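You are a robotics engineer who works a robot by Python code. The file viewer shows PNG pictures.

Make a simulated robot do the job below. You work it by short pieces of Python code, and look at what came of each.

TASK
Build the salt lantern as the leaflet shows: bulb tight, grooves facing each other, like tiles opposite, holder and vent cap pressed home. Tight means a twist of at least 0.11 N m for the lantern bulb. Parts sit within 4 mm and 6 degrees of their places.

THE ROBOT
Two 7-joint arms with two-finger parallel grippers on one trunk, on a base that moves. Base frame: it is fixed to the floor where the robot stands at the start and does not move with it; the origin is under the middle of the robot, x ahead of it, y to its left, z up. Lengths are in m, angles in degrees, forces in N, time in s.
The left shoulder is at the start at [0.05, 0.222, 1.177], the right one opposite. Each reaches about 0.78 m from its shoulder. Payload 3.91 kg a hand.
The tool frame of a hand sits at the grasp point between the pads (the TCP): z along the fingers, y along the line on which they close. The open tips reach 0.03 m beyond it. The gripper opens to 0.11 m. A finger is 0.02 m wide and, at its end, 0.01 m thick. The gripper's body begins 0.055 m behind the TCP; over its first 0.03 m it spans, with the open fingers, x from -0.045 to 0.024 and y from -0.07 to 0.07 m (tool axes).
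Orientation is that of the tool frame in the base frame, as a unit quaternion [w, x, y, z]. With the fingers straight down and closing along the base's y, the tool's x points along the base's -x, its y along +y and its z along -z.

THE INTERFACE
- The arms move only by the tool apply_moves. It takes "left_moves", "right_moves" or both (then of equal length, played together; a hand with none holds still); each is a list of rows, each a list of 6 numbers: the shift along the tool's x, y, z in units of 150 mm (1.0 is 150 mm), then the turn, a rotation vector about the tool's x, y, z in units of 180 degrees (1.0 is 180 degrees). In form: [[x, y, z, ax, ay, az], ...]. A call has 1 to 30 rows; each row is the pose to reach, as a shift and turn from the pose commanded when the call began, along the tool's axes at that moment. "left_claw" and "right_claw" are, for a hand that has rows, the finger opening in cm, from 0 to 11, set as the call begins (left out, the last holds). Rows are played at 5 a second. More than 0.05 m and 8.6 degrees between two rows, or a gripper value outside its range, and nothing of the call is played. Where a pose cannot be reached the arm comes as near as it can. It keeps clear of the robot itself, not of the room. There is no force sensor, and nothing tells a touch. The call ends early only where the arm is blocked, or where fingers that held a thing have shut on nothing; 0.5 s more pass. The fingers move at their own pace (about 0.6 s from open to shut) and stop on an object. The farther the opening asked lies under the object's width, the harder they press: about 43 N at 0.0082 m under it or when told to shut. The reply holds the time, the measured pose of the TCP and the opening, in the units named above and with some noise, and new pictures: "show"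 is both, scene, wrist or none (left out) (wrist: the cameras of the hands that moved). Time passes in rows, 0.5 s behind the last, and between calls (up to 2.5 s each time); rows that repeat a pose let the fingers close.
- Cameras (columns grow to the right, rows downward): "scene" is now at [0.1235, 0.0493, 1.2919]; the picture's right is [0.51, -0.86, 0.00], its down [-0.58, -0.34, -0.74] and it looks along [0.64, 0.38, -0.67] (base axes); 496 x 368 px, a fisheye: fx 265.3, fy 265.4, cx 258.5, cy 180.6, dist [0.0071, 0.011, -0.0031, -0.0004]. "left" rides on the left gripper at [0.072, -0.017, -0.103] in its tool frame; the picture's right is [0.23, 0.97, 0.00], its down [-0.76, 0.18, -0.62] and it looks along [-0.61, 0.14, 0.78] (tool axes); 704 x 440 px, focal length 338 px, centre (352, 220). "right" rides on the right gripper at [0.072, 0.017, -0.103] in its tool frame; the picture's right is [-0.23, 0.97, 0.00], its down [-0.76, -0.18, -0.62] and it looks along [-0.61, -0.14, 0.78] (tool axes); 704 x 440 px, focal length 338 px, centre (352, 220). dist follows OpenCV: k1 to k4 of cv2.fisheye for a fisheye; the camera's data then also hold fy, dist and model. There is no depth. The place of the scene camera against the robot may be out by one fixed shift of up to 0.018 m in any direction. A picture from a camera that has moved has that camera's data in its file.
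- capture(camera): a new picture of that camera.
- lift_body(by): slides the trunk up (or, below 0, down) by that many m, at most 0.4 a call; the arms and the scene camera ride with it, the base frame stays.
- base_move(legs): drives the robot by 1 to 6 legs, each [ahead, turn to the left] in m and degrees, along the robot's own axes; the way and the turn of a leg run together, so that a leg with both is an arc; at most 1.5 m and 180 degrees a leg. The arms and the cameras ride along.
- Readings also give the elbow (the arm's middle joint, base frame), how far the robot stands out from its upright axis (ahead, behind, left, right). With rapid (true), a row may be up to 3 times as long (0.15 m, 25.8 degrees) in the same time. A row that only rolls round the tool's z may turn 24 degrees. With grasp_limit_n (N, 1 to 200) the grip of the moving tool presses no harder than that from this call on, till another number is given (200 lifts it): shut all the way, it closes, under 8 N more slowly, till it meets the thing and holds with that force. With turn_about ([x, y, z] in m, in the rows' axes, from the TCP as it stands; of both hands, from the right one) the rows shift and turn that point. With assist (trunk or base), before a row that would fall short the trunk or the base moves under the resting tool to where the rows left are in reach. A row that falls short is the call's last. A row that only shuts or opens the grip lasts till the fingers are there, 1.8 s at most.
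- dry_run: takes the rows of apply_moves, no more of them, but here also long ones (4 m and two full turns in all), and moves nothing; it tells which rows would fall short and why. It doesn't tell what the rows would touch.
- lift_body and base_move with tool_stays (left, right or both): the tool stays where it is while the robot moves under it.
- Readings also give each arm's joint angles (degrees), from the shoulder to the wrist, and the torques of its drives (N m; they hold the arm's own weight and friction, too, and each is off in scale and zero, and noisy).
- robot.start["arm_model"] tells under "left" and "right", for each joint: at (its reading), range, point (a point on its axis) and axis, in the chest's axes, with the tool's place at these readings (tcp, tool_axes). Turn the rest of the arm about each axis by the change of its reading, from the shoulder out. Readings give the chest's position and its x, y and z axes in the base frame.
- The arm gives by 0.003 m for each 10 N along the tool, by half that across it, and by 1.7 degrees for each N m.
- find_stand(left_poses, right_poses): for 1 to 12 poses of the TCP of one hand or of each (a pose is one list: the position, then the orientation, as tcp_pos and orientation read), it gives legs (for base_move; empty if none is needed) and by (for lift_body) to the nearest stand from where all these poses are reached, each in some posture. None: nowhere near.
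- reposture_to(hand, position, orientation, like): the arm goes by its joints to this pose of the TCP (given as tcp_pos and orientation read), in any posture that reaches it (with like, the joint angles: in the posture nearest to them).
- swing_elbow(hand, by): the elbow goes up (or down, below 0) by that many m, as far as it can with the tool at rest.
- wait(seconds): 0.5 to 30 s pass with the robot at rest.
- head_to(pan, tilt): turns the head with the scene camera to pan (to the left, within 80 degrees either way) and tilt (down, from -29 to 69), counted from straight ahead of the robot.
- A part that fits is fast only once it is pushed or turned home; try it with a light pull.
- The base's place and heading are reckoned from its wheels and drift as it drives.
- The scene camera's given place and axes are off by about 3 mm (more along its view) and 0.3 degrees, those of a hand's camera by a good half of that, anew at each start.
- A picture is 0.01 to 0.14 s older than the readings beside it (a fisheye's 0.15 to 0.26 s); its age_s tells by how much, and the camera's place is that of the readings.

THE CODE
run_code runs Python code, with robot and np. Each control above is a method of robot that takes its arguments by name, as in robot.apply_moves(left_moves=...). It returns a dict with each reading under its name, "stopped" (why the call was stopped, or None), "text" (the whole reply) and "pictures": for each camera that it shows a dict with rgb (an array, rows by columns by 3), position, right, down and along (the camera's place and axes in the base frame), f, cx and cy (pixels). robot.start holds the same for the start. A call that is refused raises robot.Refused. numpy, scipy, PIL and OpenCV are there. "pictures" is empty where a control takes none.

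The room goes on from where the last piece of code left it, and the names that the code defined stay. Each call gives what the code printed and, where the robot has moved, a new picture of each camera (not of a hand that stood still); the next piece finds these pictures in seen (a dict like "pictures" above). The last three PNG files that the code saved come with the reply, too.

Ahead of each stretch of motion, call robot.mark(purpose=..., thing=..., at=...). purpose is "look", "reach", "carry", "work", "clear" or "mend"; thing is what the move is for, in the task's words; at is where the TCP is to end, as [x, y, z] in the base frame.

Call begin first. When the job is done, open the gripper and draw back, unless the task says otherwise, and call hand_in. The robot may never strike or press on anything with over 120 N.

Request:
begin()

```text
The code runs in /workdir/runs/start0.
time_s: 0.0
left_tcp_pos: [0.3507, 0.347, 1.1318]
left_orientation: [0.0, 0.0, 1.0, 0.001]
left_grip_width: 0.1101
left_joint angles: [-10.5, 118.2, 23.1, 113.0, 119.7, -88.6, 31.0]
left_joint torques: [7.09, 7.83, 5.2, -2.72, -0.01, -0.02, 0.02]
left_elbow: [0.0955, 0.483, 1.3206]
right_tcp_pos: [0.3392, 0.0368, 1.1695]
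right_orientation: [-0.001, 0.0, 1.0, -0.001]
right_grip_width: 0.1099
right_joint angles: [114.1, 8.2, -81.1, 93.9, -64.9, 99.8, -90.2]
right_joint torques: [11.66, 1.88, 5.24, -1.99, 0.01, 0.05, 0.04]
right_elbow: [0.3219, -0.2452, 1.3014]
trunk travel left (down, up): [-0.419, 0.063]
robot x, y, heading: [-0.0029, 0.0042, -0.0]
stands out: [0.398, 0.293, 0.554, 0.298]
chest position: [-0.0011, -0.001, 1.1768]
chest axes: [[1.0, 0.0, 0.0], [0.0, 1.0, 0.0], [0.0, 0.0, 1.0]]
head pan, tilt: [30.5, 42.0]
at 0 s; pictures: scene, right, left
```

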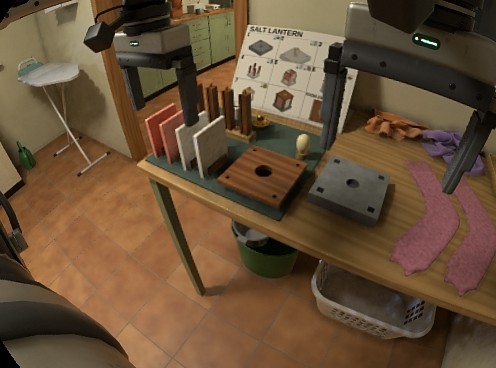

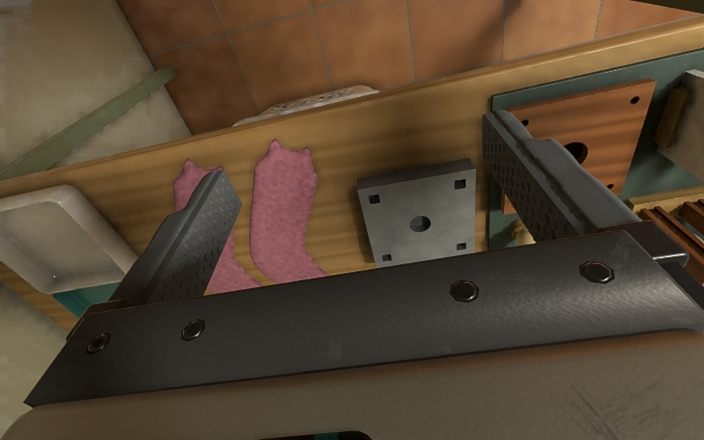

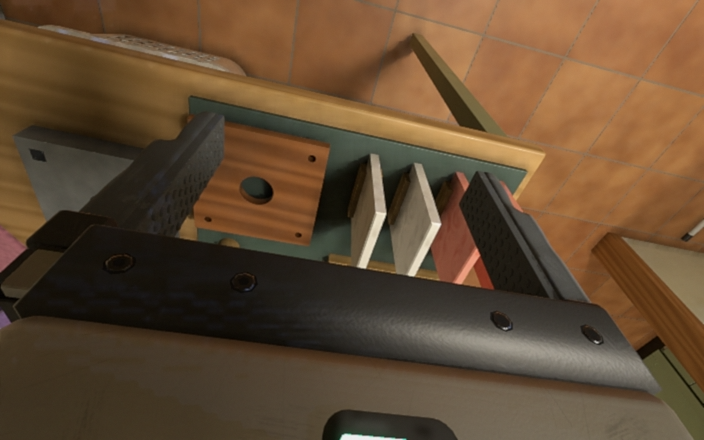

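```python
from PIL import Image
import cv2, json
print(robot.start.keys())
print(robot.start['text'])
print(json.dumps(robot.start['arm_model'],default=lambda a:np.array(a).tolist()))
p=robot.start['pictures']['scene']
print({k:v for k,v in p.items() if k!='rgb'})
im=Image.fromarray(p['rgb'])
im.crop((220,10,360,140)).resize((1120,1040),Image.LANCZOS).save('a.png')
im.crop((130,60,410,240)).resize((1400,900),Image.LANCZOS).save('b.png')
```

```text
dict_keys(['stopped', 'text', 'time_s', 'left_tcp_pos', 'left_orientation', 'left_grip_width', 'left_joint angles', 'left_joint torques', 'left_elbow', 'right_tcp_pos', 'right_orientation', 'right_grip_width', 'right_joint angles', 'right_joint torques', 'right_elbow', 'trunk travel left (down, up)', 'robot x, y, heading', 'stands out', 'chest position', 'chest axes', 'head pan, tilt', 'pictures', 'arm_model'])
time_s: 0.0
left_tcp_pos: [0.3507, 0.347, 1.1318]
left_orientation: [0.0, 0.0, 1.0, 0.001]
left_grip_width: 0.1101
left_joint angles: [-10.5, 118.2, 23.1, 113.0, 119.7, -88.6, 31.0]
left_joint torques: [7.09, 7.83, 5.2, -2.72, -0.01, -0.02, 0.02]
left_elbow: [0.0955, 0.483, 1.3206]
right_tcp_pos: [0.3392, 0.0368, 1.1695]
right_orientation: [-0.001, 0.0, 1.0, -0.001]
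right_grip_width: 0.1099
right_joint angles: [114.1, 8.2, -81.1, 93.9, -64.9, 99.8, -90.2]
right_joint torques: [11.66, 1.88, 5.24, -1.99, 0.01, 0.05, 0.04]
right_elbow: [0.3219, -0.2452, 1.3014]
trunk travel left (down, up): [-0.419, 0.063]
robot x, y, heading: [-0.0029, 0.0042, -0.0]
stands out: [0.398, 0.293, 0.554, 0.298]
chest position: [-0.0011, -0.001, 1.1768]
chest axes: [[1.0, 0.0, 0.0], [0.0, 1.0, 0.0], [0.0, 0.0, 1.0]]
head pan, tilt: [30.5, 42.0]
{"left": {"at": [-10.54, 118.25, 23.14, 113.02, 119.74, -88.65, 31.04], "range": [[-66.0, 170.0], [-23.0, 147.0], [-147.0, 147.0], [2.0, 144.0], [-164.0, 164.0], [-115.0, 115.0], [-172.0, 172.0]], "point": [[0.05, 0.1578, 0.0], [0.05, 0.2222, 0.0], [0.0577, 0.3009, 0.0415], [0.0951, 0.4807, 0.1419], [0.1832, 0.4479, 0.1497], [0.3509, 0.3469, 0.1451], [0.3509, 0.3469, 0.0901]], "axis": [[0.0, -1.0, 0.0], [0.9831, 0.0, -0.1829], [-0.0866, -0.8809, -0.4653], [0.2382, 0.4352, -0.8683], [-0.8565, 0.5156, 0.0235], [-0.5157, -0.8568, 0.0004], [0.0001, 0.0004, 1.0]], "slides": [false, false, false, false, false, false, false], "tcp": [0.3509, 0.3469, -0.0449], "tool_axes": [[-1.0, 0.0001, 0.0001], [0.0001, 1.0, -0.0004], [-0.0001, -0.0004, -1.0]]}, "right": {"at": [114.14, 8.2, -81.1, 93.87, -64.94, 99.84, -90.23], "range": [[-66.0, 170.0], [-23.0, 147.0], [-147.0, 147.0], [2.0, 144.0], [-164.0, 164.0], [-115.0, 115.0], [-172.0, 172.0]], "point": [[0.05, -0.1578, 0.0], [0.05, -0.2222, 0.0], [0.1306, -0.235, 0.0361], [0.3201, -0.2451, 0.1244], [0.3386, -0.1558, 0.1485], [0.3394, 0.0371, 0.1821], [0.3394, 0.0371, 0.1271]], "axis": [[0.0, -1.0, 0.0], [0.4089, 0.0, -0.9126], [0.9032, -0.1426, 0.4047], [-0.4241, -0.1532, 0.8925], [0.0042, 0.9852, 0.1711], [-1.0, 0.0042, 0.0001], [-0.0001, 0.0001, -1.0]], "slides": [false, false,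 false, false, false, false, false], "tcp": [0.3394, 0.0371, -0.0079], "tool_axes": [[-1.0, 0.0002, 0.0001], [0.0002, 1.0, 0.0001], [-0.0001, 0.0001, -1.0]]}}
{'position': array([0.1235, 0.0493, 1.2919]), 'right': array([ 0.5083, -0.8612,  0.    ]), 'down': array([-0.5762, -0.3401, -0.7432]), 'along': array([ 0.64  ,  0.3777, -0.6691]), 'f': 265.3, 'cx': 258.5, 'cy': 180.6, 'fy': 265.4, 'dist': array([ 0.0071,  0.011 , -0.0031, -0.0004]), 'model': 'fisheye', 'age_s': 0.223}
at 0 s; pictures: a.png, b.png
```

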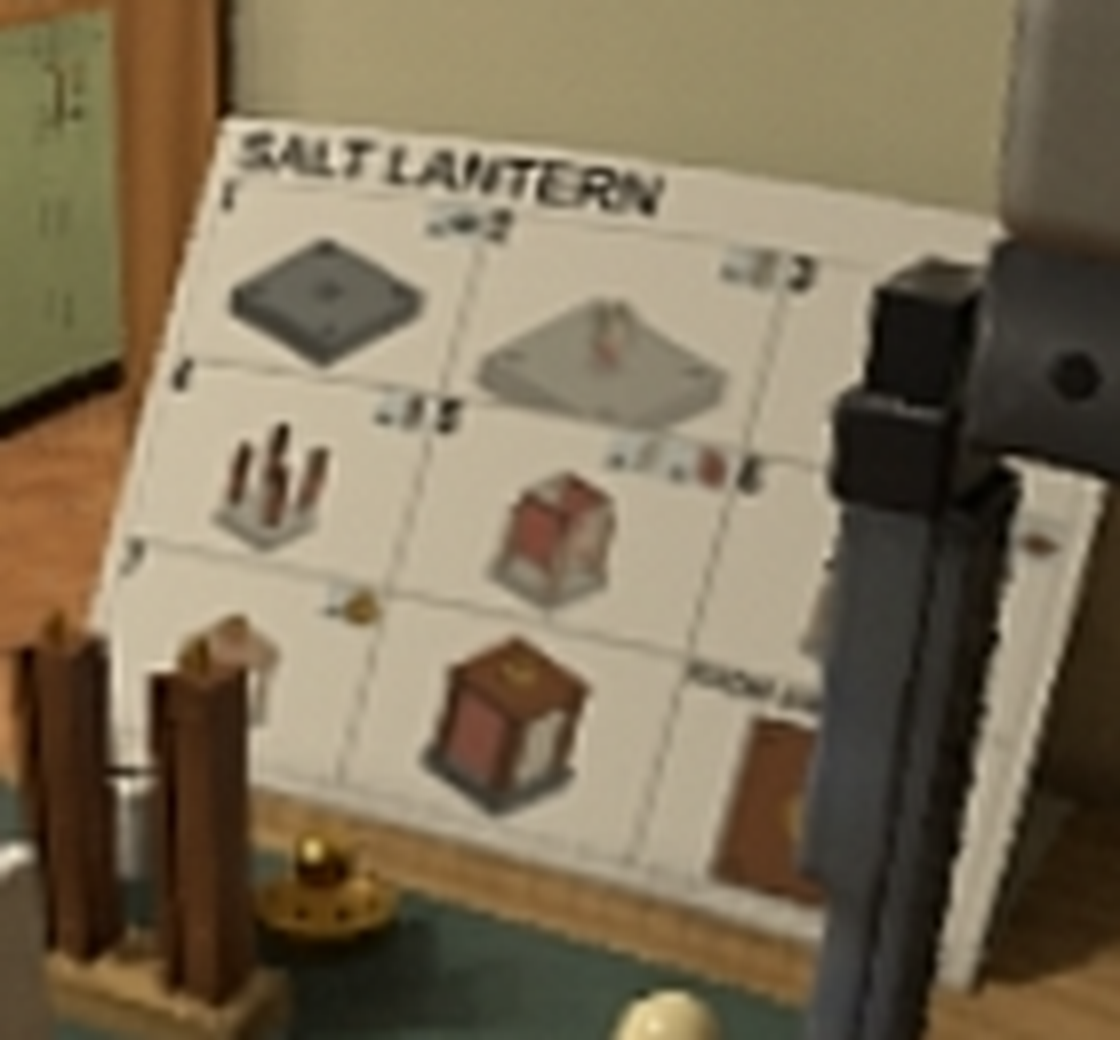

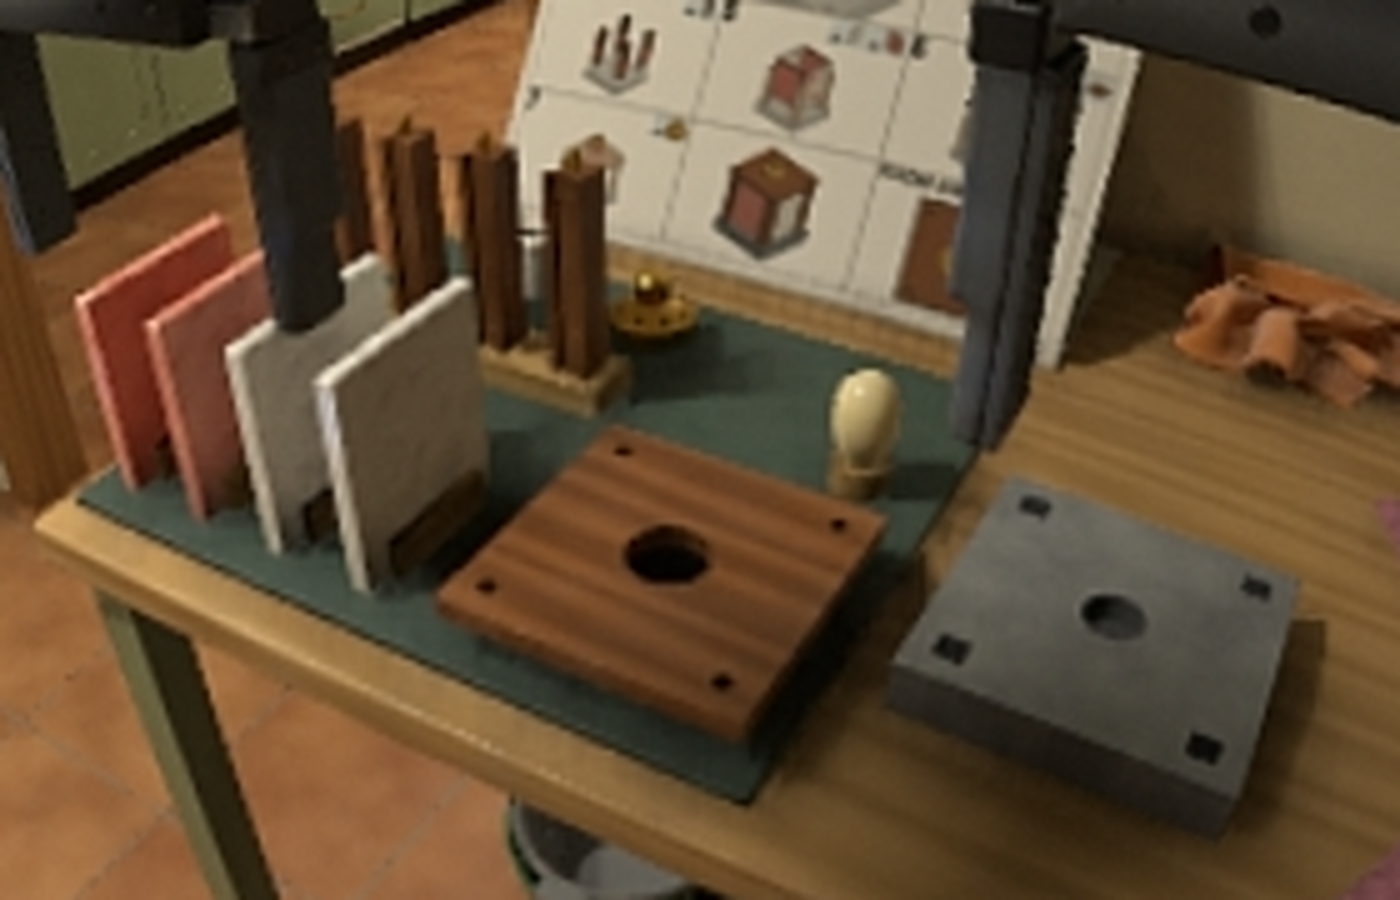

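```python
from scipy.spatial.transform import Rotation as Rot
from PIL import ImageDraw
def ray(p,u,v):
    if p.get('model')=='fisheye':
        K=np.array([[p['f'],0,p['cx']],[0,p['fy'],p['cy']],[0,0,1]])
        x,y=cv2.fisheye.undistortPoints(np.array([[[u,v]]],float),K,np.array(p['dist'],float))[0,0]
    else:
        x=(u-p['cx'])/p['f']; y=(v-p['cy'])/p['f']
    d=x*np.array(p['right'])+y*np.array(p['down'])+np.array(p['along'])
    return np.array(p['position']),d/np.linalg.norm(d)
def onz(p,u,v,z):
    o,d=ray(p,u,v); return o+d*(z-o[2])/d[2]
def proj(p,P):
    P=np.atleast_2d(np.array(P,float))-np.array(p['position'])
    c=np.stack([P@p['right'],P@p['down'],P@p['along']],1)
    if p.get('model')=='fisheye':
        r=np.hypot(c[:,0],c[:,1]); th=np.arctan2(r,c[:,2]); k=p['dist']
        td=th*(1+k[0]*th**2+k[1]*th**4+k[2]*th**6+k[3]*th**8)
        uv=np.stack([p['cx']+p['f']*td*c[:,0]/r,p['cy']+p['fy']*td*c[:,1]/r],1)
    else:
        uv=np.stack([p['cx']+p['f']*c[:,0]/c[:,2],p['cy']+p['f']*c[:,1]/c[:,2]],1)
    return uv
def tri(*obs):
    A=np.zeros((3,3));b=np.zeros(3);rs=[]
    for p,u,v in obs:
        o,d=ray(p,u,v);M=np.eye(3)-np.outer(d,d);A+=M;b+=M@o;rs.append((o,M))
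    X=np.linalg.solve(A,b)
    return X,[round(float(np.linalg.norm(M@(X-o)))*1000,1) for o,M in rs]
def cap(c,n=1):
    ps=[robot.capture(camera=c)['pictures'][c] for i in range(n)]
    p=dict(ps[-1]); p['rgb']=np.mean([q['rgb'].astype(float) for q in ps],0).round().astype(np.uint8)
    for k in ['position','right','down','along']:
        p[k]=np.mean([q[k] for q in ps],0)
    return p
def zoom(p,box,s,name,gamma=1.0,grid=10,pts=None,rot=False):
    a=p['rgb']
    if gamma!=1: a=(255*(a/255.)**gamma).astype(np.uint8)
    x0,y0,x1,y1=box
    im=Image.fromarray(a).crop(box).resize(((x1-x0)*s,(y1-y0)*s),Image.BICUBIC)
    d=ImageDraw.Draw(im)
    if grid:
        for x in range((x0//grid+1)*grid,x1,grid):
            X=(x-x0+.5)*s; d.line([(X,0),(X,8)],fill=(255,255,0)); d.text((X+2,8),str(x),fill=(255,255,0))
            for y in range((y0//grid+1)*grid,y1,grid):
                Y=(y-y0+.5)*s; d.ellipse([X-.7,Y-.7,X+.7,Y+.7],fill=(0,255,255))
        for y in range((y0//grid+1)*grid,y1,grid):
            Y=(y-y0+.5)*s; d.line([(0,Y),(8,Y)],fill=(255,255,0)); d.text((10,Y-5),str(y),fill=(255,255,0))
    if pts is not None:
        for u,v in proj(p,pts):
            X=(u-x0+.5)*s;Y=(v-y0+.5)*s
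            d.line([(X-5,Y),(X+5,Y)],fill=(255,0,255));d.line([(X,Y-5),(X,Y+5)],fill=(255,0,255))
    if rot: im=im.rotate(180)
    im.save(name)
np.set_printoptions(precision=4,suppress=True,linewidth=150)
S0=cap('scene',8);L0=cap('left',4);R0=cap('right',4)
r=robot.capture(camera='left');print(r['text'])
for q in (S0,L0,R0): print({k:v for k,v in q.items() if k!='rgb'})
zoom(S0,(200,100,400,240),7,'a.png',0.8)
zoom(R0,(330,60,704,290),4,'b.png',0.7,20)
zoom(L0,(0,80,560,300),3,'c.png',0.7,20)
```

```text
taken
{'position': array([0.1235, 0.0493, 1.2919]), 'right': array([ 0.5083, -0.8612,  0.    ]), 'down': array([-0.5762, -0.3401, -0.7432]), 'along': array([ 0.64  ,  0.3777, -0.6691]), 'f': 265.3, 'cx': 258.5, 'cy': 180.6, 'fy': 265.4, 'dist': array([ 0.0071,  0.011 , -0.0031, -0.0004]), 'model': 'fisheye', 'age_s': 0.223}
{'position': array([0.2772, 0.3302, 1.234 ]), 'right': array([-0.2272,  0.9739, -0.0014]), 'down': array([0.7619, 0.1787, 0.6226]), 'along': array([ 0.6065,  0.1404, -0.7826]), 'f': 338.1, 'cx': 352.0, 'cy': 220.0, 'age_s': 0.096}
{'position': array([0.2654, 0.0528, 1.2718]), 'right': array([0.2265, 0.974 , 0.0006]), 'down': array([ 0.7619, -0.1775,  0.6229]), 'along': array([ 0.6068, -0.1405, -0.7823]), 'f': 338.1, 'cx': 352.0, 'cy': 220.0, 'age_s': 0.115}
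at 0 s; pictures: a.png, b.png, c.png
```

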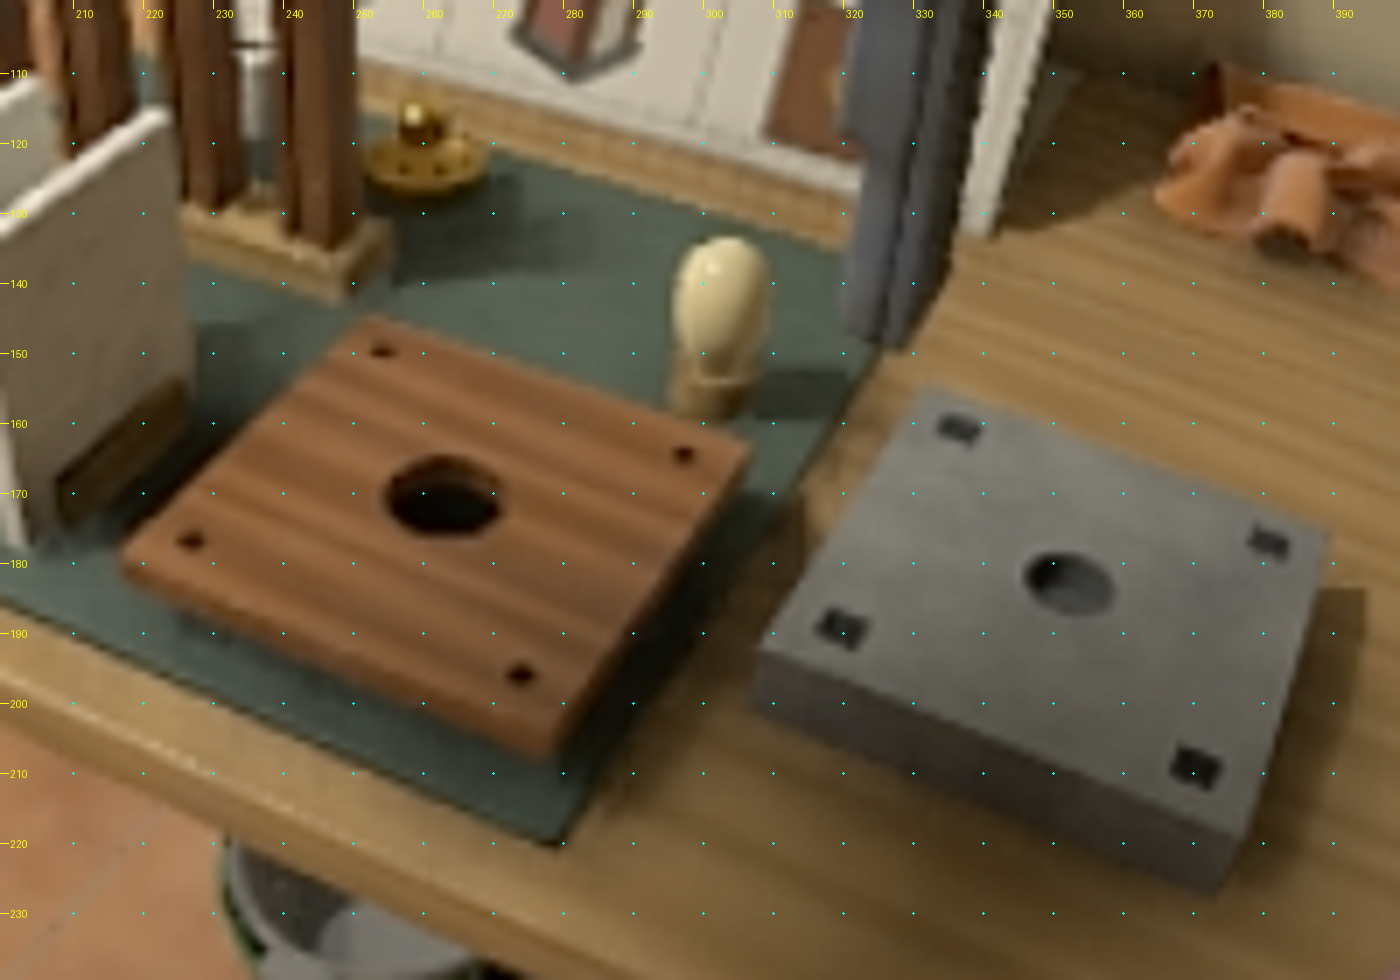

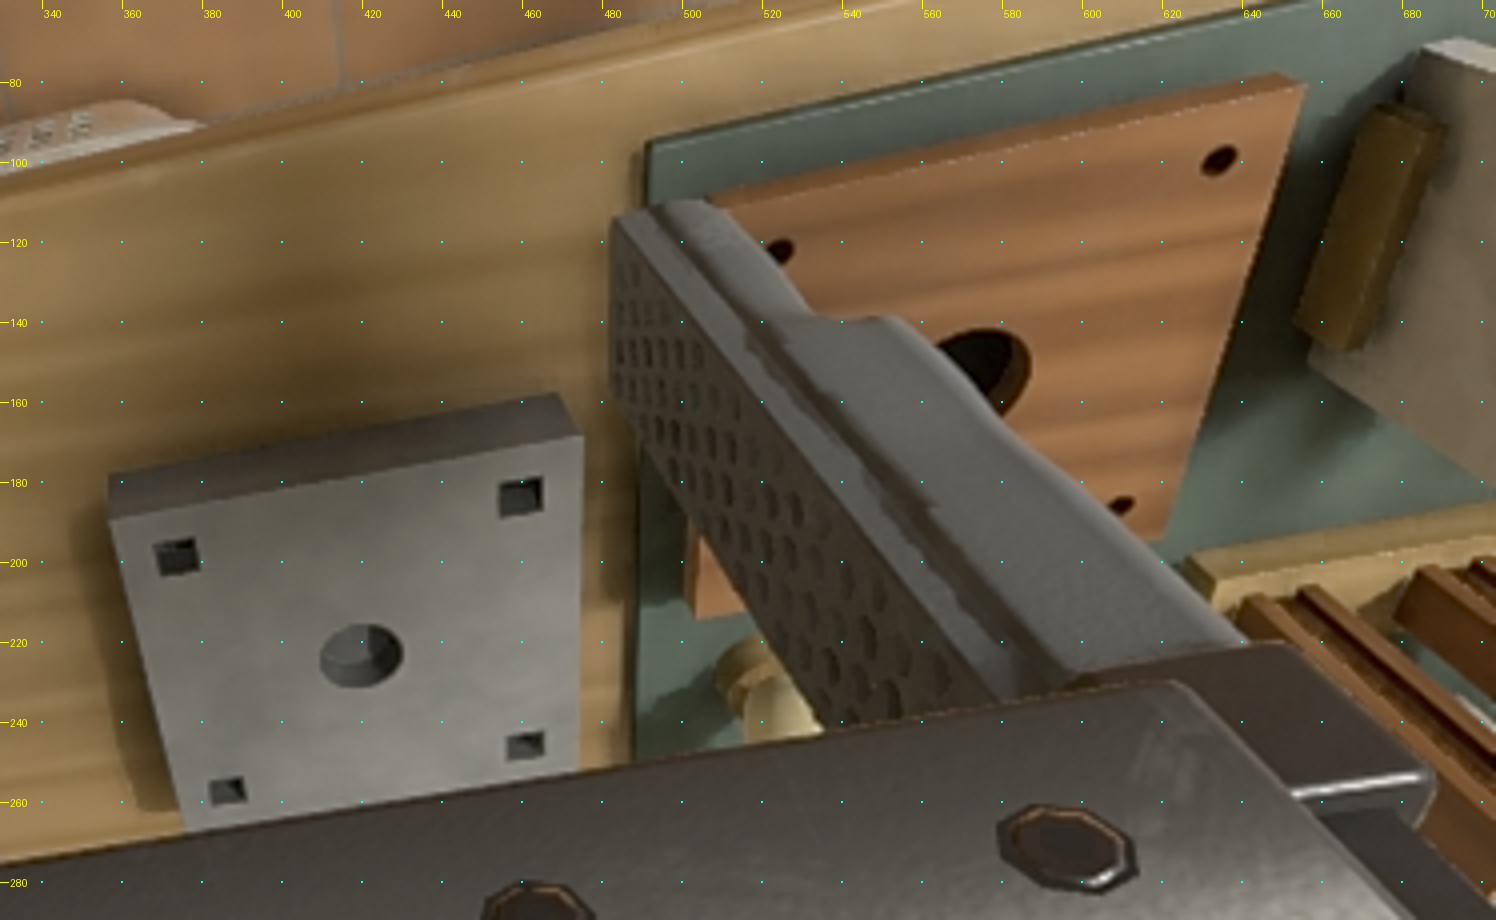

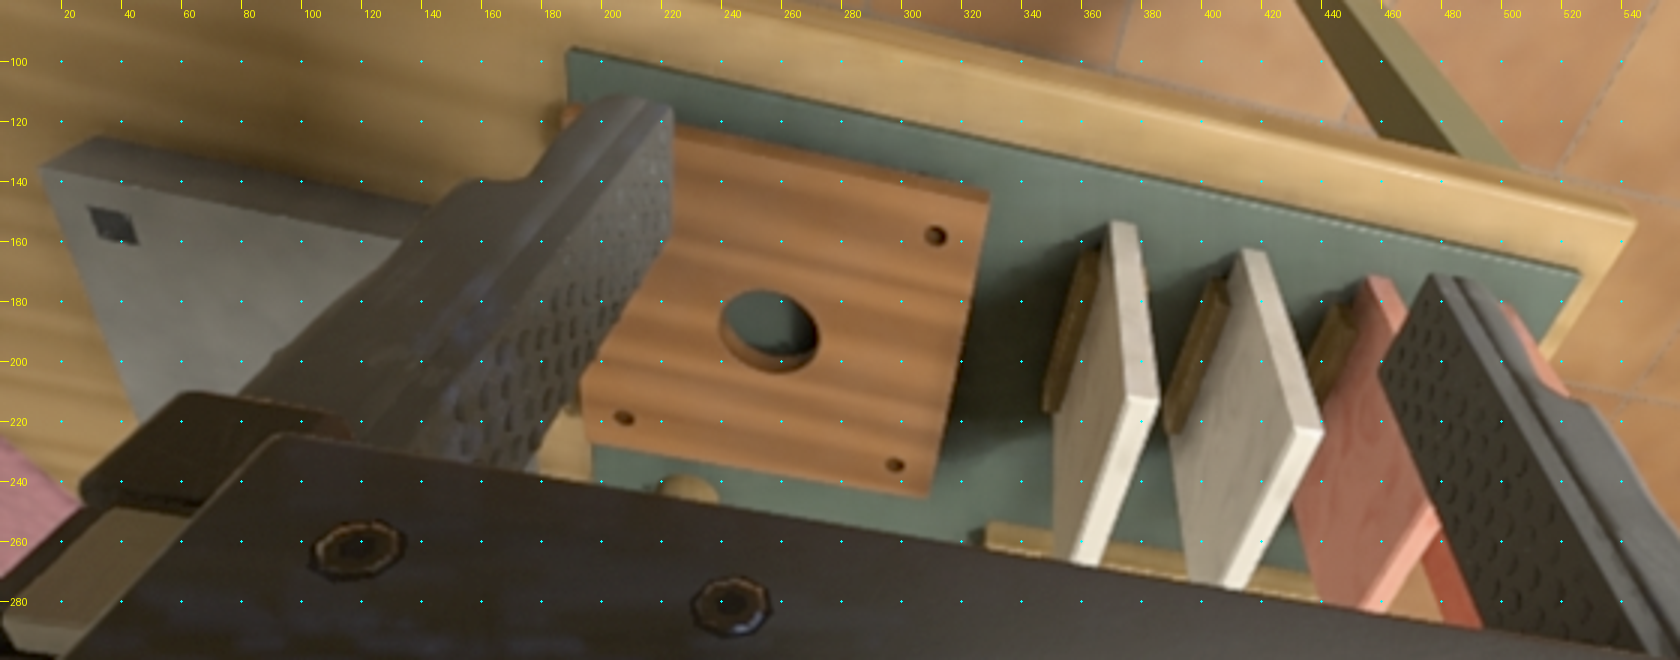

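```python
print('roof NL',tri((R0,634.3,99.5),(L0,311.5,158.3)),tri((S0,227,177),(R0,634.3,99.5),(L0,311.5,158.3)))
print('roof FL',tri((R0,609.8,185.8),(L0,298,234.7)),tri((S0,254,149.7),(R0,609.8,185.8),(L0,298,234.7)))
print('base NR',tri((R0,373.7,198.5),(L0,37.3,154.7)),tri((S0,370.3,209),(R0,373.7,198.5),(L0,37.3,154.7)))
print('base corner top',tri((R0,357,189.5),(L0,13,135.5)))
print('base corner bot',tri((R0,356.5,178),(L0,31,125)))
print('mat corner',tri((R0,492,96),(L0,189,96)))
zoom(S0,(130,70,280,190),9,'a.png',0.8)
```

```text
roof NL (array([0.4614, 0.3269, 0.8985]), [0.9, 0.9]) (array([0.4585, 0.3257, 0.9086]), [5.7, 5.5, 1.9])
roof FL (array([0.5763, 0.3269, 0.8988]), [0.6, 0.6]) (array([0.5708, 0.3255, 0.9102]), [7.5, 6.1, 3.3])
base NR (array([0.5352, 0.0215, 0.886 ]), [0.7, 0.7]) (array([0.533 , 0.0245, 0.896 ]), [8.2, 5.2, 4.6])
base corner top (array([0.5165, 0.0019, 0.8844]), [0.8, 0.8])
base corner bot (array([0.5153, 0.0019, 0.8572]), [1.3, 1.3])
mat corner (array([0.4365, 0.1855, 0.8633]), [0.8, 0.8])
at 0 s; pictures: a.png
```

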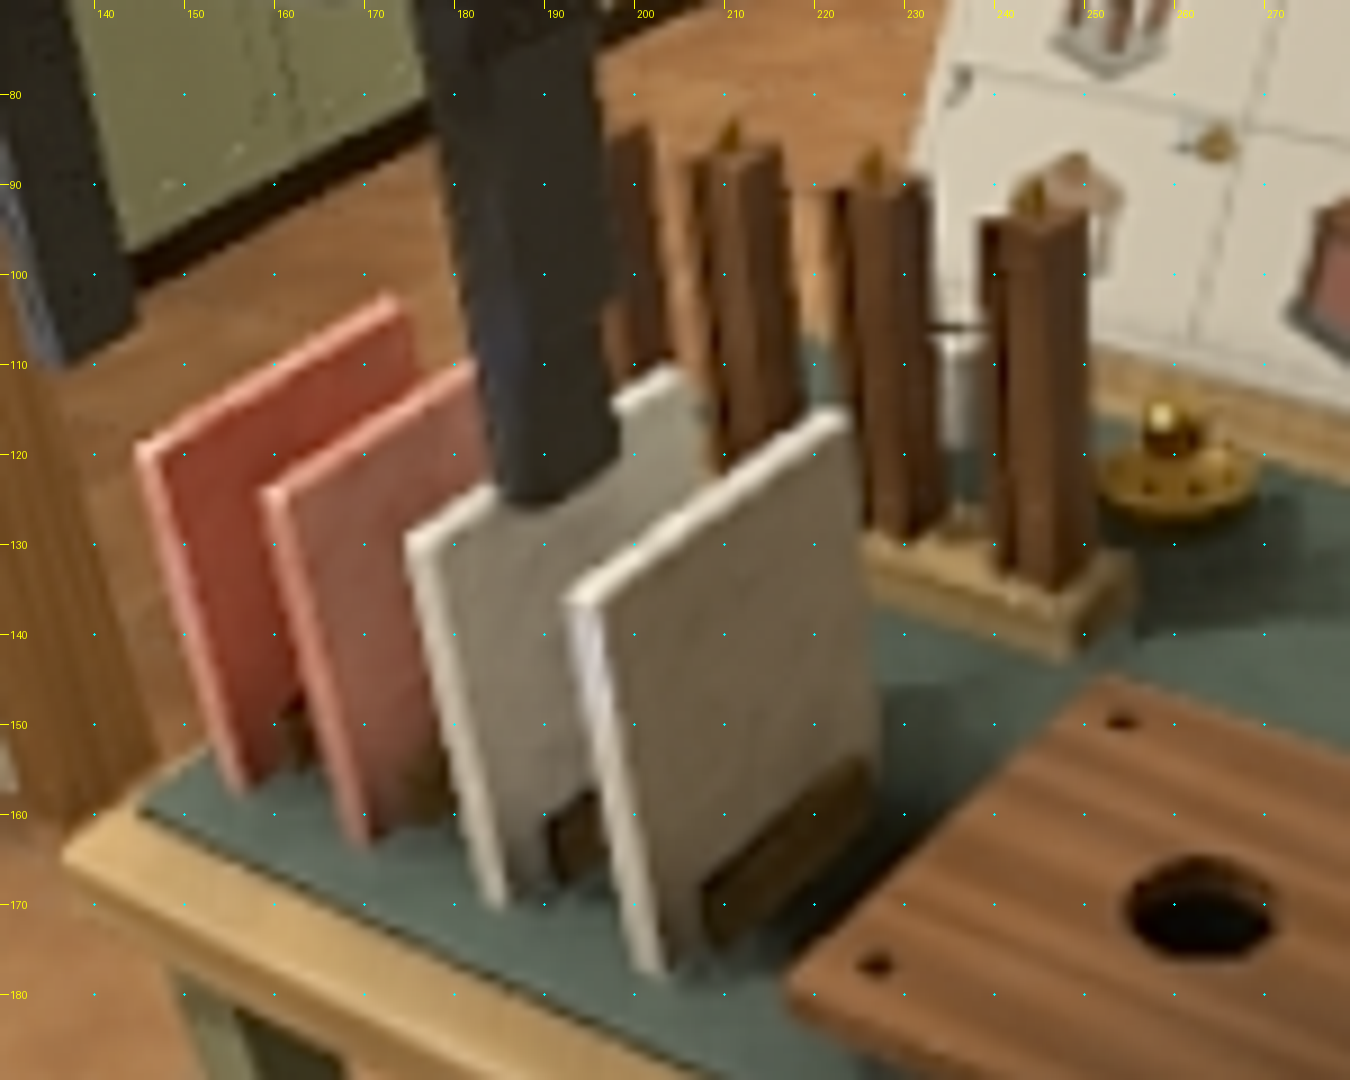

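```python
from scipy.optimize import least_squares
zb=0.885; zr=0.8987
K=[(onz(R0,459.7,183.8,zb),(319.7,189.3)),(onz(R0,460.8,245.8,zb),(336.5,160.8)),(onz(R0,386.3,257,zb),(380.7,177)),(onz(R0,373.7,198.5,zb),(370.3,209)),(onz(R0,420,223.3,zb),(352.2,183)),
(onz(L0,311.5,158.3,zr),(227,177)),(onz(L0,298,234.7,zr),(254,149.7)),(onz(L0,207.5,218.7,zr),(297.3,164.5)),(onz(R0,524.5,122,zr),(274,196)),(onz(L0,256,190,zr),(262.8,170.3)),
(onz(L0,189,96,.862),(278.5,220)),(onz(L0,527,170,.862),(144.5,159.5))]
for k in K: print(k[0])
def sh(p,d):
    q=dict(p);q['position']=np.array(p['position'])+d;return q
f=lambda d:np.concatenate([proj(sh(S0,d),P)[0]-uv for P,uv in K])
s=least_squares(f,np.zeros(3));print(s.x,s.fun)
SD=s.x;S0c=sh(S0,SD)
for n,u,v,z in [('tile1 near bot',202,178,.862),('tile2',184.5,170.5,.862),('tile3',169.5,163.5,.862),('tile4',156,157.5,.862),('rack corner',248,143,.862),('cap',260,123,.88),('bulb stand',301,157,.862),('leaflet BR',341,133.5,.86),('leaflet B',260,110,.86),('holder',236,119,.862)]:
    print(n,onz(S0c,u,v,z))
print('tile1 top near',tri((S0c,194.5,136),(L0,380.5,213)))
print('tile2 top near',tri((S0c,176.5,130),(L0,436,223)))
```

```text
[0.5376 0.1388 0.885 ]
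[0.6539 0.1367 0.885 ]
[0.6517 0.0197 0.885 ]
[0.535  0.0214 0.885 ]
[0.5942 0.0795 0.885 ]
[0.4623 0.3269 0.8987]
[0.5773 0.3269 0.8987]
[0.5767 0.212  0.8987]
[0.4598 0.2109 0.8987]
[0.5188 0.2693 0.8987]
[0.438  0.1849 0.862 ]
[0.4371 0.5928 0.862 ]
[ 0.0001 -0.0023 -0.0174] [-0.0932  0.4608  0.0647  0.8705  0.2567  1.2786  0.0261  1.1783 -0.084   0.8053 -0.1878 -1.4888  0.2241 -0.6389 -0.3494 -0.4282 -0.6068 -0.4494
 -0.0704 -0.5373  0.391  -0.368   0.7362 -0.6678]
tile1 near bot [0.4576 0.4006 0.862 ]
tile2 [0.4568 0.4579 0.862 ]
tile3 [0.4575 0.5138 0.862 ]
tile4 [0.4571 0.5685 0.862 ]
rack corner [0.6378 0.3844 0.862 ]
cap [0.7247 0.3965 0.88  ]
bulb stand [0.6538 0.2311 0.862 ]
leaflet BR [0.8347 0.1727 0.86  ]
leaflet B [0.8339 0.4602 0.86  ]
holder [0.7363 0.4927 0.862 ]
tile1 top near (array([0.4576, 0.3999, 0.9813]), [1.0, 1.0])
tile2 top near (array([0.458 , 0.4556, 0.9804]), [0.8, 0.8])
at 0 s; pictures: none, as the robot has not moved
```

```python
zoom(S0,(0,150,496,368),3,'a.png',0.7,20)
print('table corner',onz(S0c,137,164,.86),onz(L0,545,152,.86),onz(S0c,400,283,.86))
print('leg',onz(S0c,203,294,0), onz(L0,415,38,0))
print('bucket bot',onz(S0c,262,277,0))
for z in (0,.1,.2,.25,.3): print('basket',z,onz(S0c,314,292,z),onz(S0c,420,335,z),onz(R0,300,98,z),onz(L0,150,42,z))
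print('basket bottom',onz(S0c,322,314,0),onz(S0c,405,341,0))
dn=[0,0,1,0]
P=[[0.74,0.49,0.89]+dn,[0.74,0.49,1.05]+dn,[0.652,0.02,1.0]+dn,[0.655,0.56,1.0]+dn,[0.594,0.08,0.9]+dn,[0.594,0.02,1.15]+dn]
print(robot.find_stand(left_poses=P))
```

```text
table corner [0.4104 0.5991 0.86  ] [0.4104 0.602  0.86  ] [ 0.4114 -0.0816  0.86  ]
leg [0.45 0.57 0.  ] [0.4472 0.5793 0.    ]
bucket bot [0.6974 0.3641 0.    ]
basket 0 [0.7498 0.0846 0.    ] [ 0.7489 -0.5392  0.    ] [ 0.6405 -0.2329  0.    ] [ 0.6566 -0.2654  0.    ]
basket 0.1 [0.7007 0.0817 0.1   ] [ 0.6999 -0.4932  0.1   ] [ 0.611  -0.2104  0.1   ] [ 0.6258 -0.2171  0.1   ]
basket 0.2 [0.6515 0.0787 0.2   ] [ 0.6508 -0.4472  0.2   ] [ 0.5815 -0.188   0.2   ] [ 0.5951 -0.1689  0.2   ]
basket 0.25 [0.627  0.0772 0.25  ] [ 0.6263 -0.4242  0.25  ] [ 0.5668 -0.1767  0.25  ] [ 0.5797 -0.1447  0.25  ]
basket 0.3 [0.6024 0.0758 0.3   ] [ 0.6017 -0.4012  0.3   ] [ 0.552  -0.1655  0.3   ] [ 0.5644 -0.1206  0.3   ]
basket bottom [ 0.6556 -0.0026  0.    ] [ 0.6886 -0.4631  0.    ]
{'stopped': None, 'text': 'legs: [[0.0, 18.4], [0.2372, 0.0], [0.0, -48.4]]\nby: 0.0', 'legs': [[0.0, 18.4], [0.2372, 0.0], [0.0, -48.4]], 'by': 0.0, 'pictures': {}}
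at 0 s; pictures: scene, a.png
```

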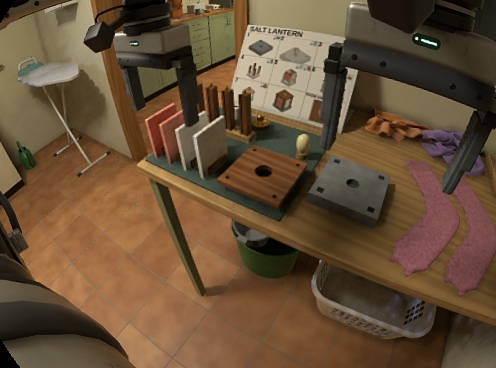

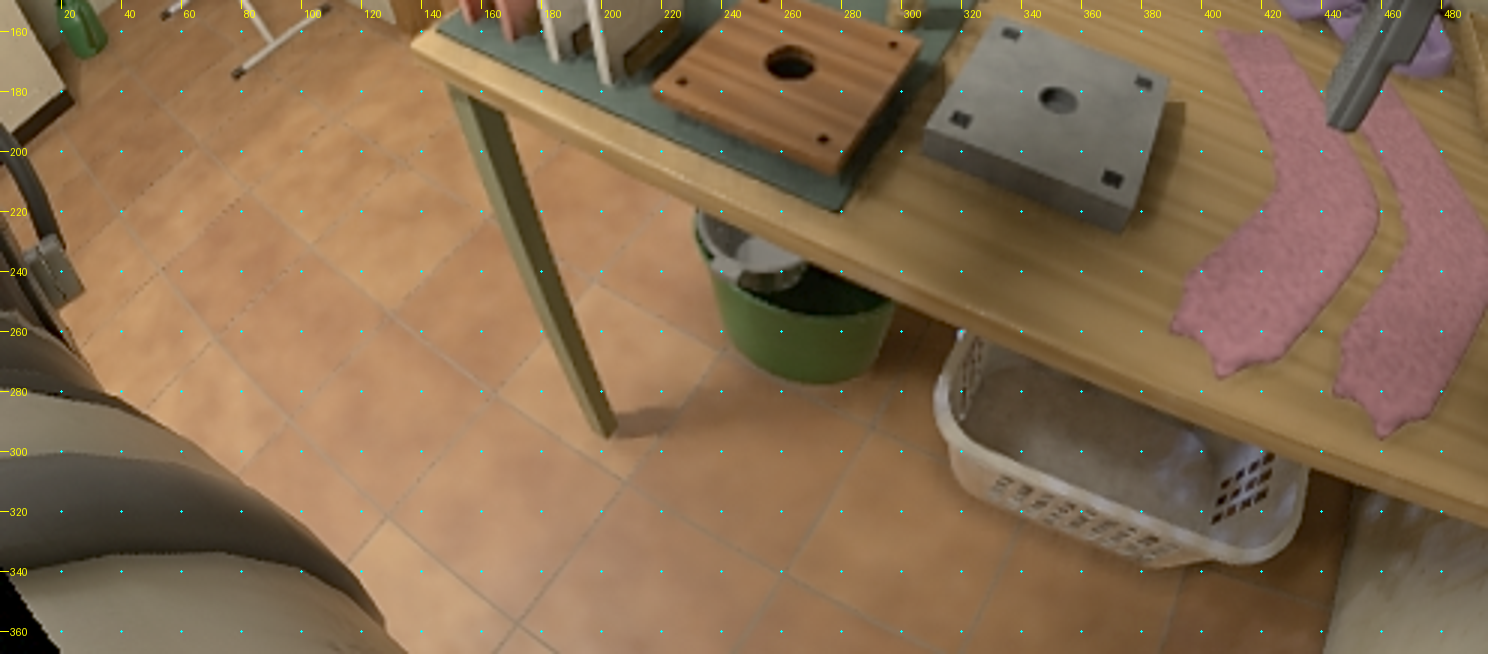

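```python
AM=robot.start['arm_model']
def fk(side,q,full=False):
    m=AM[side];R=np.eye(3);t=np.zeros(3);pts=[];axs=[]
    for i in range(7):
        a=np.array(m['axis'][i]);a=a/np.linalg.norm(a);p=np.array(m['point'][i])
        pts.append(R@p+t);axs.append(R@a)
        Ri=Rot.from_rotvec(a*np.radians(q[i]-m['at'][i])).as_matrix()
        t=R@(p-Ri@p)+t;R=R@Ri
    P=R@np.array(m['tcp'])+t;T=R@np.array(m['tool_axes']).T
    return (P,T,np.array(pts),np.array(axs)) if full else (P,T)
def jac(side,q):
    P,T,pts,axs=fk(side,q,True)
    return np.vstack([np.cross(axs,P-pts).T,axs.T])
def Rz(a): return Rot.from_euler('z',a,degrees=True).as_matrix()
D0=np.diag([-1.,1,-1])
def down(yaw=0,pitch=0):
    # yaw about base z ; pitch>0: fingers point away from the camera side (forward)
    return Rz(yaw)@Rot.from_euler('y',-pitch,degrees=True).as_matrix()@D0
def ik(side,P,T,q0,stand=(0,0,0,1.1768),it=80):
    Rb=Rz(stand[2]);Pc=Rb.T@(np.array(P)-[stand[0],stand[1],stand[3]]);Tc=Rb.T@T
    rg=np.array(AM[side]['range']);q=np.array(q0,float)
    for k in range(it):
        p,t,pts,axs=fk(side,q,True);J=np.vstack([np.cross(axs,p-pts).T,axs.T*0.3])
        e=np.concatenate([Pc-p,0.3*Rot.from_matrix(Tc@t.T).as_rotvec()])
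        if np.linalg.norm(e)<1e-4: break
        dq=np.degrees(J.T@np.linalg.solve(J@J.T+1e-4*np.eye(6),e));dq*=min(1,15/np.abs(dq).max())
        q=np.clip(q+dq,rg[:,0]+2,rg[:,1]-2)
    return q,np.linalg.norm(e)
q0=robot.start['left_joint angles']
pp=np.array(AM['left']['point']);print(np.linalg.norm(pp[3]-pp[1]),np.linalg.norm(pp[5]-pp[3]))
T={'holder':[.74,.49,.90],'cap':[.725,.397,.90],'post4':[.655,.56,.99],'tile4':[.51,.568,.98],'tile1':[.51,.40,.98],'bulb':[.654,.231,.9],'roof':[.52,.27,.91],'ctr':[.594,.08,.92],'FR':[.652,.02,1.0],'FRhi':[.594,.02,1.15],'NLhi':[.536,.08,1.15]}
for st in [(0.2,0,0,1.1768),(0.2,0.05,0,1.1768),(0.22,0.05,0,1.1768),(0.2,0.08,-10,1.1768)]:
    print(st)
    for n,P in T.items():
        q,e=ik('left',P,down(0),q0,st);print('  ',n,q.round(0),round(e,4))
```

```text
0.2983150515813776 0.2886976272850194
(0.2, 0, 0, 1.1768)
   holder [-64. 145.   7.  45. 162. -60. -22.] 0.1158
   cap [-64. 145.  17.  66. 143. -52.  -1.] 0.0339
   post4 [-55. 120.  27.  60. 122. -73. -14.] 0.0
   tile4 [ -14.   69.   35.   93.   70. -110.   -9.] 0.0
   tile1 [ 11. 105. -21. 123.  97. -74.  28.] 0.0
   bulb [-64. 145.  35.  98. 110. -50.  46.] 0.0081
   roof [-48. 128.  20. 130.  89. -48.  62.] 0.0
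   ctr [-64. 145.  55. 110.  99. -58.  79.] 0.1119
   FR [-64. 145.  68.  94. 109. -72.  71.] 0.171
   FRhi [-64. 145.  89.  97. 115. -95.  79.] 0.1251
   NLhi [-55. 145.  84. 113. 122. -90.  80.] 0.0248
(0.2, 0.05, 0, 1.1768)
   holder [-64. 145.  13.  54. 153. -56. -12.] 0.0781
   cap [-64. 145.  24.  72. 134. -52.  11.] 0.0364
   post4 [-50. 120.  26.  72. 118. -71.  -4.] 0.0
   tile4 [ -15.   68.   34.  104.   72. -111.    1.] 0.0001
   tile1 [-11. 101.   4. 129.  94. -78.  40.] 0.0
   bulb [-64. 145.  42.  98. 107. -53.  54.] 0.0569
   roof [-52. 141.  25. 131.  91. -43.  74.] 0.0001
   ctr [-64. 145.  59. 108.  99. -59.  84.] 0.1707
   FR [-64. 145.  70.  93. 109. -72.  76.] 0.2299
   FRhi [-64. 145.  89.  94. 116. -93.  83.] 0.1879
   NLhi [-60. 145.  90. 109. 120. -92.  86.] 0.0897
(0.22, 0.05, 0, 1.1768)
   holder [-64. 145.  10.  61. 152. -52. -10.] 0.0375
   cap [-64. 145.  22.  78. 131. -49.  14.] 0.0031
   post4 [-44. 116.  23.  78. 114. -72.  -1.] 0.0001
   tile4 [ -21.   65.   41.  107.   71. -113.   -0.] 0.0001
   tile1 [ 11. 100. -17. 133.  93. -79.  40.] 0.0
   bulb [-64. 145.  42. 103. 104. -52.  58.] 0.0398
   roof [-51. 139.  24. 135.  86. -44.  78.] 0.0
   ctr [-64. 145.  59. 112.  97. -59.  88.] 0.164
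   FR [-64. 145.  70.  96. 108. -71.  79.] 0.2191
   FRhi [-63. 145.  90.  98. 117. -92.  85.] 0.1795
   NLhi [-58. 145.  90. 112. 122. -90.  89.] 0.0848
(0.2, 0.08, -10, 1.1768)
   holder [-64. 124.  25.  70. 123. -57.   6.] 0.0001
   cap [-62. 128.  27.  85. 115. -54.  26.] 0.0
   post4 [ 16.  82.  -7.  86.  82. -99.   7.] 0.0
   tile4 [ -42.   57.   64.  113.   73. -113.    3.] 0.0001
   tile1 [ 23. 115. -38. 138.  97. -65.  44.] 0.0
   bulb [-61. 145.  31. 107. 107. -46.  62.] 0.0001
   roof [-48. 132.  20. 138.  82. -47.  86.] 0.0
   ctr [-64. 145.  56. 111.  99. -59.  91.] 0.1232
   FR [-64. 145.  67.  94. 109. -72.  81.] 0.174
   FRhi [-64. 145.  89.  95. 115. -94.  89.] 0.1407
   NLhi [-58. 145.  88. 112. 121. -92.  94.] 0.0509
at 0 s; pictures: none, as the robot has not moved
```

```python
def ik2(side,P,T,q0,stand,w=1e-3,qref=None):
    Rb=Rz(stand[2]);Pc=Rb.T@(np.array(P)-[stand[0],stand[1],stand[3]]);Tc=Rb.T@T
    rg=np.array(AM[side]['range']);mid=rg.mean(1);half=(rg[:,1]-rg[:,0])/2
    def f(q):
        p,t=fk(side,q)
        reg=w*((q-mid)/half)**3 if qref is None else w*(q-qref)/100
        return np.concatenate([Pc-p,0.3*Rot.from_matrix(Tc@t.T).as_rotvec(),reg])
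    s=least_squares(f,np.clip(q0,rg[:,0]+1,rg[:,1]-1),bounds=(rg[:,0],rg[:,1]),x_scale=50,max_nfev=60)
    return s.x,np.linalg.norm(s.fun[:6])
qa=[90,40,-85,80,80,-90,0]
for st in [(0.2,0,0,1.1768),(0.23,0.0,0,1.1768),(0.22,0.03,0,1.22)]:
    print(st)
    for n,P in T.items():
        q,e=ik2('left',P,down(0),qa,st,w=5e-3);print('  ',n,q.round(0),round(e,4),fk('left',q,True)[2][3]+[st[0],st[1],st[3]])
```

```text
(0.2, 0, 0, 1.1768)
   holder [ 76.  47. -79.  39.  83. -83.  -9.] 0.0 [0.4605 0.4277 1.1272]
   cap [ 77.  52. -85.  66.  85. -82.  14.] 0.0 [0.4436 0.4449 1.1332]
   post4 [ 89.  69. -87.  60.  89. -91.  -9.] 0.0 [0.3741 0.4935 1.175 ]
   tile4 [ 24. 106. -40.  93. 104. -74.  -8.] 0.0 [0.2367 0.5124 1.2447]
   tile1 [  8. 107. -20. 123.  98. -71.  27.] 0.0 [0.258  0.5087 1.2595]
   bulb [ 80.  49. -92.  98.  82. -81.  50.] 0.0 [0.4555 0.435  1.1381]
   roof [ 69.  73. -85. 130.  76. -83.  58.] 0.0001 [0.3512 0.5005 1.1408]
   ctr [ 87.  30. -99. 108.  84. -80.  78.] 0.0 [0.5172 0.3537 1.16  ]
   FR [ 98.  16. -98.  88.  98. -84.  71.] 0.0 [0.5392 0.2845 1.2157]
   FRhi [120.  18. -95.  93. 118. -92.  75.] 0.0001 [0.5029 0.2931 1.3184]
   NLhi [123.  32. -94. 113. 121. -92.  81.] 0.0 [0.4723 0.3608 1.3196]
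(0.23, 0.0, 0, 1.1768)
   holder [ 75.  56. -81.  54.  85. -82.  -2.] 0.0 [0.456  0.4588 1.1316]
   cap [ 76.  58. -85.  76.  84. -81.  18.] 0.0 [0.4482 0.4651 1.1357]
   post4 [ 87.  76. -85.  69.  89. -91.  -7.] 0.0001 [0.3714 0.5061 1.1731]
   tile4 [ 37. 109. -54.  98. 104. -73.  -8.] 0.0 [0.2392 0.5084 1.2504]
   tile1 [ 24. 110. -36. 128.  98. -70.  27.] 0.0001 [0.2589 0.5066 1.2644]
   bulb [ 79.  53. -92. 106.  80. -81.  54.] 0.0 [0.4704 0.4485 1.138 ]
   roof [ 64.  77. -81. 136.  74. -83.  60.] 0.0001 [0.3607 0.5072 1.1411]
   ctr [  87.   31. -100.  114.   83.  -80.   84.] 0.0 [0.5443 0.3597 1.1612]
   FR [ 99.  18. -99.  95.  98. -83.  77.] 0.0 [0.5662 0.2939 1.221 ]
   FRhi [121.  19. -94. 100. 120. -91.  80.] 0.0001 [0.5281 0.3005 1.3228]
   NLhi [124.  33. -91. 118. 123. -91.  86.] 0.0 [0.4976 0.3655 1.3221]
(0.22, 0.03, 0, 1.22)
   holder [ 69.  52. -78.  53.  82. -78.   1.] 0.0 [0.4582 0.473  1.1506]
   cap [ 70.  53. -83.  73.  81. -78.  20.] 0.0 [0.4549 0.4767 1.1537]
   post4 [ 77.  74. -81.  73.  88. -86.  -1.] 0.0 [0.3683 0.5332 1.2013]
   tile4 [ 33. 106. -55. 102.  99. -67.  -1.] 0.0 [0.2446 0.5431 1.281 ]
   tile1 [  2. 103. -21. 129.  89. -67.  37.] 0.0001 [0.2863 0.5434 1.2828]
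   bulb [ 72.  46. -91. 100.  75. -79.  56.] 0.0 [0.48   0.4529 1.152 ]
   roof [ 60.  67. -86. 131.  66. -80.  65.] 0.0001 [0.386  0.5195 1.1559]
   ctr [  80.   25. -100.  106.   77.  -79.   84.] 0.0 [0.5437 0.3584 1.1671]
   FR [ 92.  12. -98.  88.  92. -82.  76.] 0.0 [0.5654 0.2927 1.2283]
   FRhi [115.  14. -95.  98. 114. -88.  82.] 0.0 [0.5374 0.3031 1.342 ]
   NLhi [118.  27. -94. 117. 116. -87.  89.] 0.0 [0.5133 0.3676 1.3483]
at 0 s; pictures: none, as the robot has not moved
```

```python
def st(r):
    global last
    last=r
    print('stopped:',r['stopped'],'t',r['time_s'])
    for s in ('left','right'):
        print(s,r[s+'_tcp_pos'],r[s+'_orientation'],'w',r[s+'_grip_width'],'q',r[s+'_joint angles'],'tq',r[s+'_joint torques'])
    print('chest',r['chest position'],r['robot x, y, heading'])
robot.mark(purpose='reach',thing='holder',at=[0.55,0.347,1.13])
r=robot.base_move(legs=[[0.2,0]]);st(r);print(r['text'])
S1=sh(cap('scene',4),SD);L1=cap('left',4);R1=cap('right',4)
```

```text
stopped: None t 1.9
left [0.5517, 0.3467, 1.1327] [0.0, 0.0, 1.0, 0.001] w 0.1101 q [-10.5, 118.3, 23.1, 113.0, 119.7, -88.6, 31.0] tq [7.3, 7.37, 5.22, -2.81, 0.0, -0.02, 0.01]
right [0.5417, 0.0386, 1.1695] [-0.001, 0.0, 1.0, -0.001] w 0.1099 q [114.1, 8.2, -81.1, 93.9, -64.9, 99.8, -90.2] tq [11.74, 1.59, 5.14, -2.15, 0.02, 0.06, 0.01]
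chest [0.2021, 0.0, 1.1772] [0.2001, -0.0023, 0.0]
time_s: 1.9
left_tcp_pos: [0.5517, 0.3467, 1.1327]
left_orientation: [0.0, 0.0, 1.0, 0.001]
left_grip_width: 0.1101
left_joint angles: [-10.5, 118.3, 23.1, 113.0, 119.7, -88.6, 31.0]
left_joint torques: [7.3, 7.37, 5.22, -2.81, 0.0, -0.02, 0.01]
left_elbow: [0.2965, 0.4809, 1.3204]
right_tcp_pos: [0.5417, 0.0386, 1.1695]
right_orientation: [-0.001, 0.0, 1.0, -0.001]
right_grip_width: 0.1099
right_joint angles: [114.1, 8.2, -81.1, 93.9, -64.9, 99.8, -90.2]
right_joint torques: [11.74, 1.59, 5.14, -2.15, 0.02, 0.06, 0.01]
right_elbow: [0.5208, -0.2455, 1.3]
trunk travel left (down, up): [-0.419, 0.063]
robot x, y, heading: [0.2001, -0.0023, 0.0]
stands out: [0.398, 0.293, 0.554, 0.298]
chest position: [0.2021, 0.0, 1.1772]
chest axes: [[1.0, 0.0, -0.0003], [0.0, 1.0, 0.0], [0.0003, 0.0, 1.0]]
head pan, tilt: [30.5, 42.0]
at 2 s; pictures: scene, right, left
```

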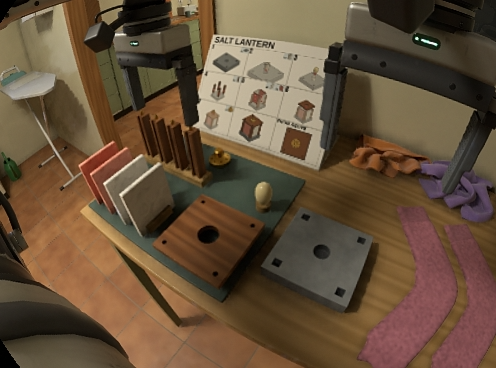

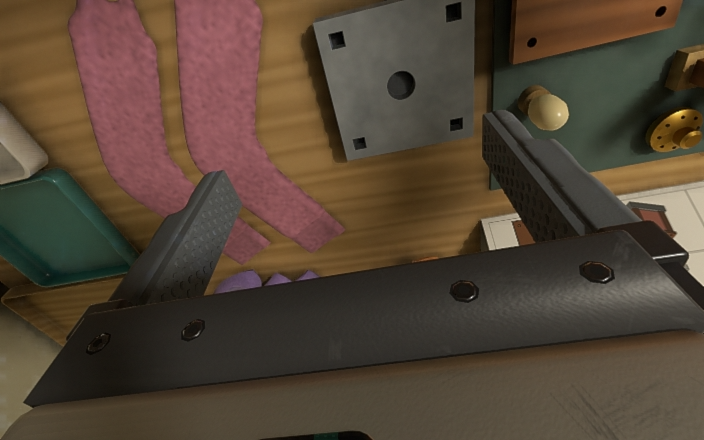

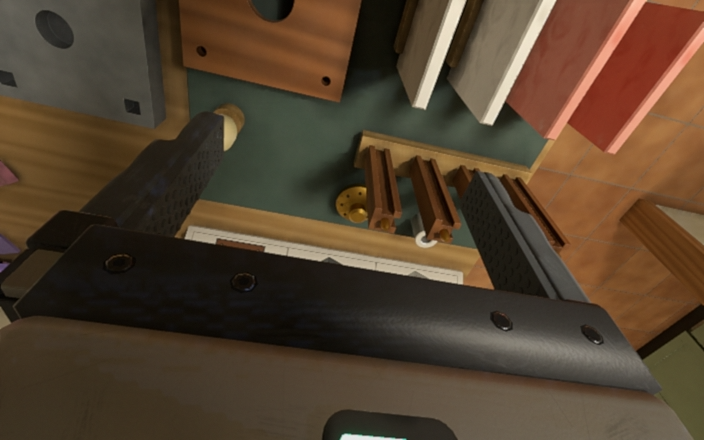

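```python
zoom(S1,(185,25,345,180),8,'a.png',1.0,0)
zoom(L1,(330,120,590,270),6,'b.png',0.6,10)
zoom(S1,(70,100,290,250),6,'c.png',0.7,10)
```

```text
at 2 s; pictures: a.png, b.png, c.png
```

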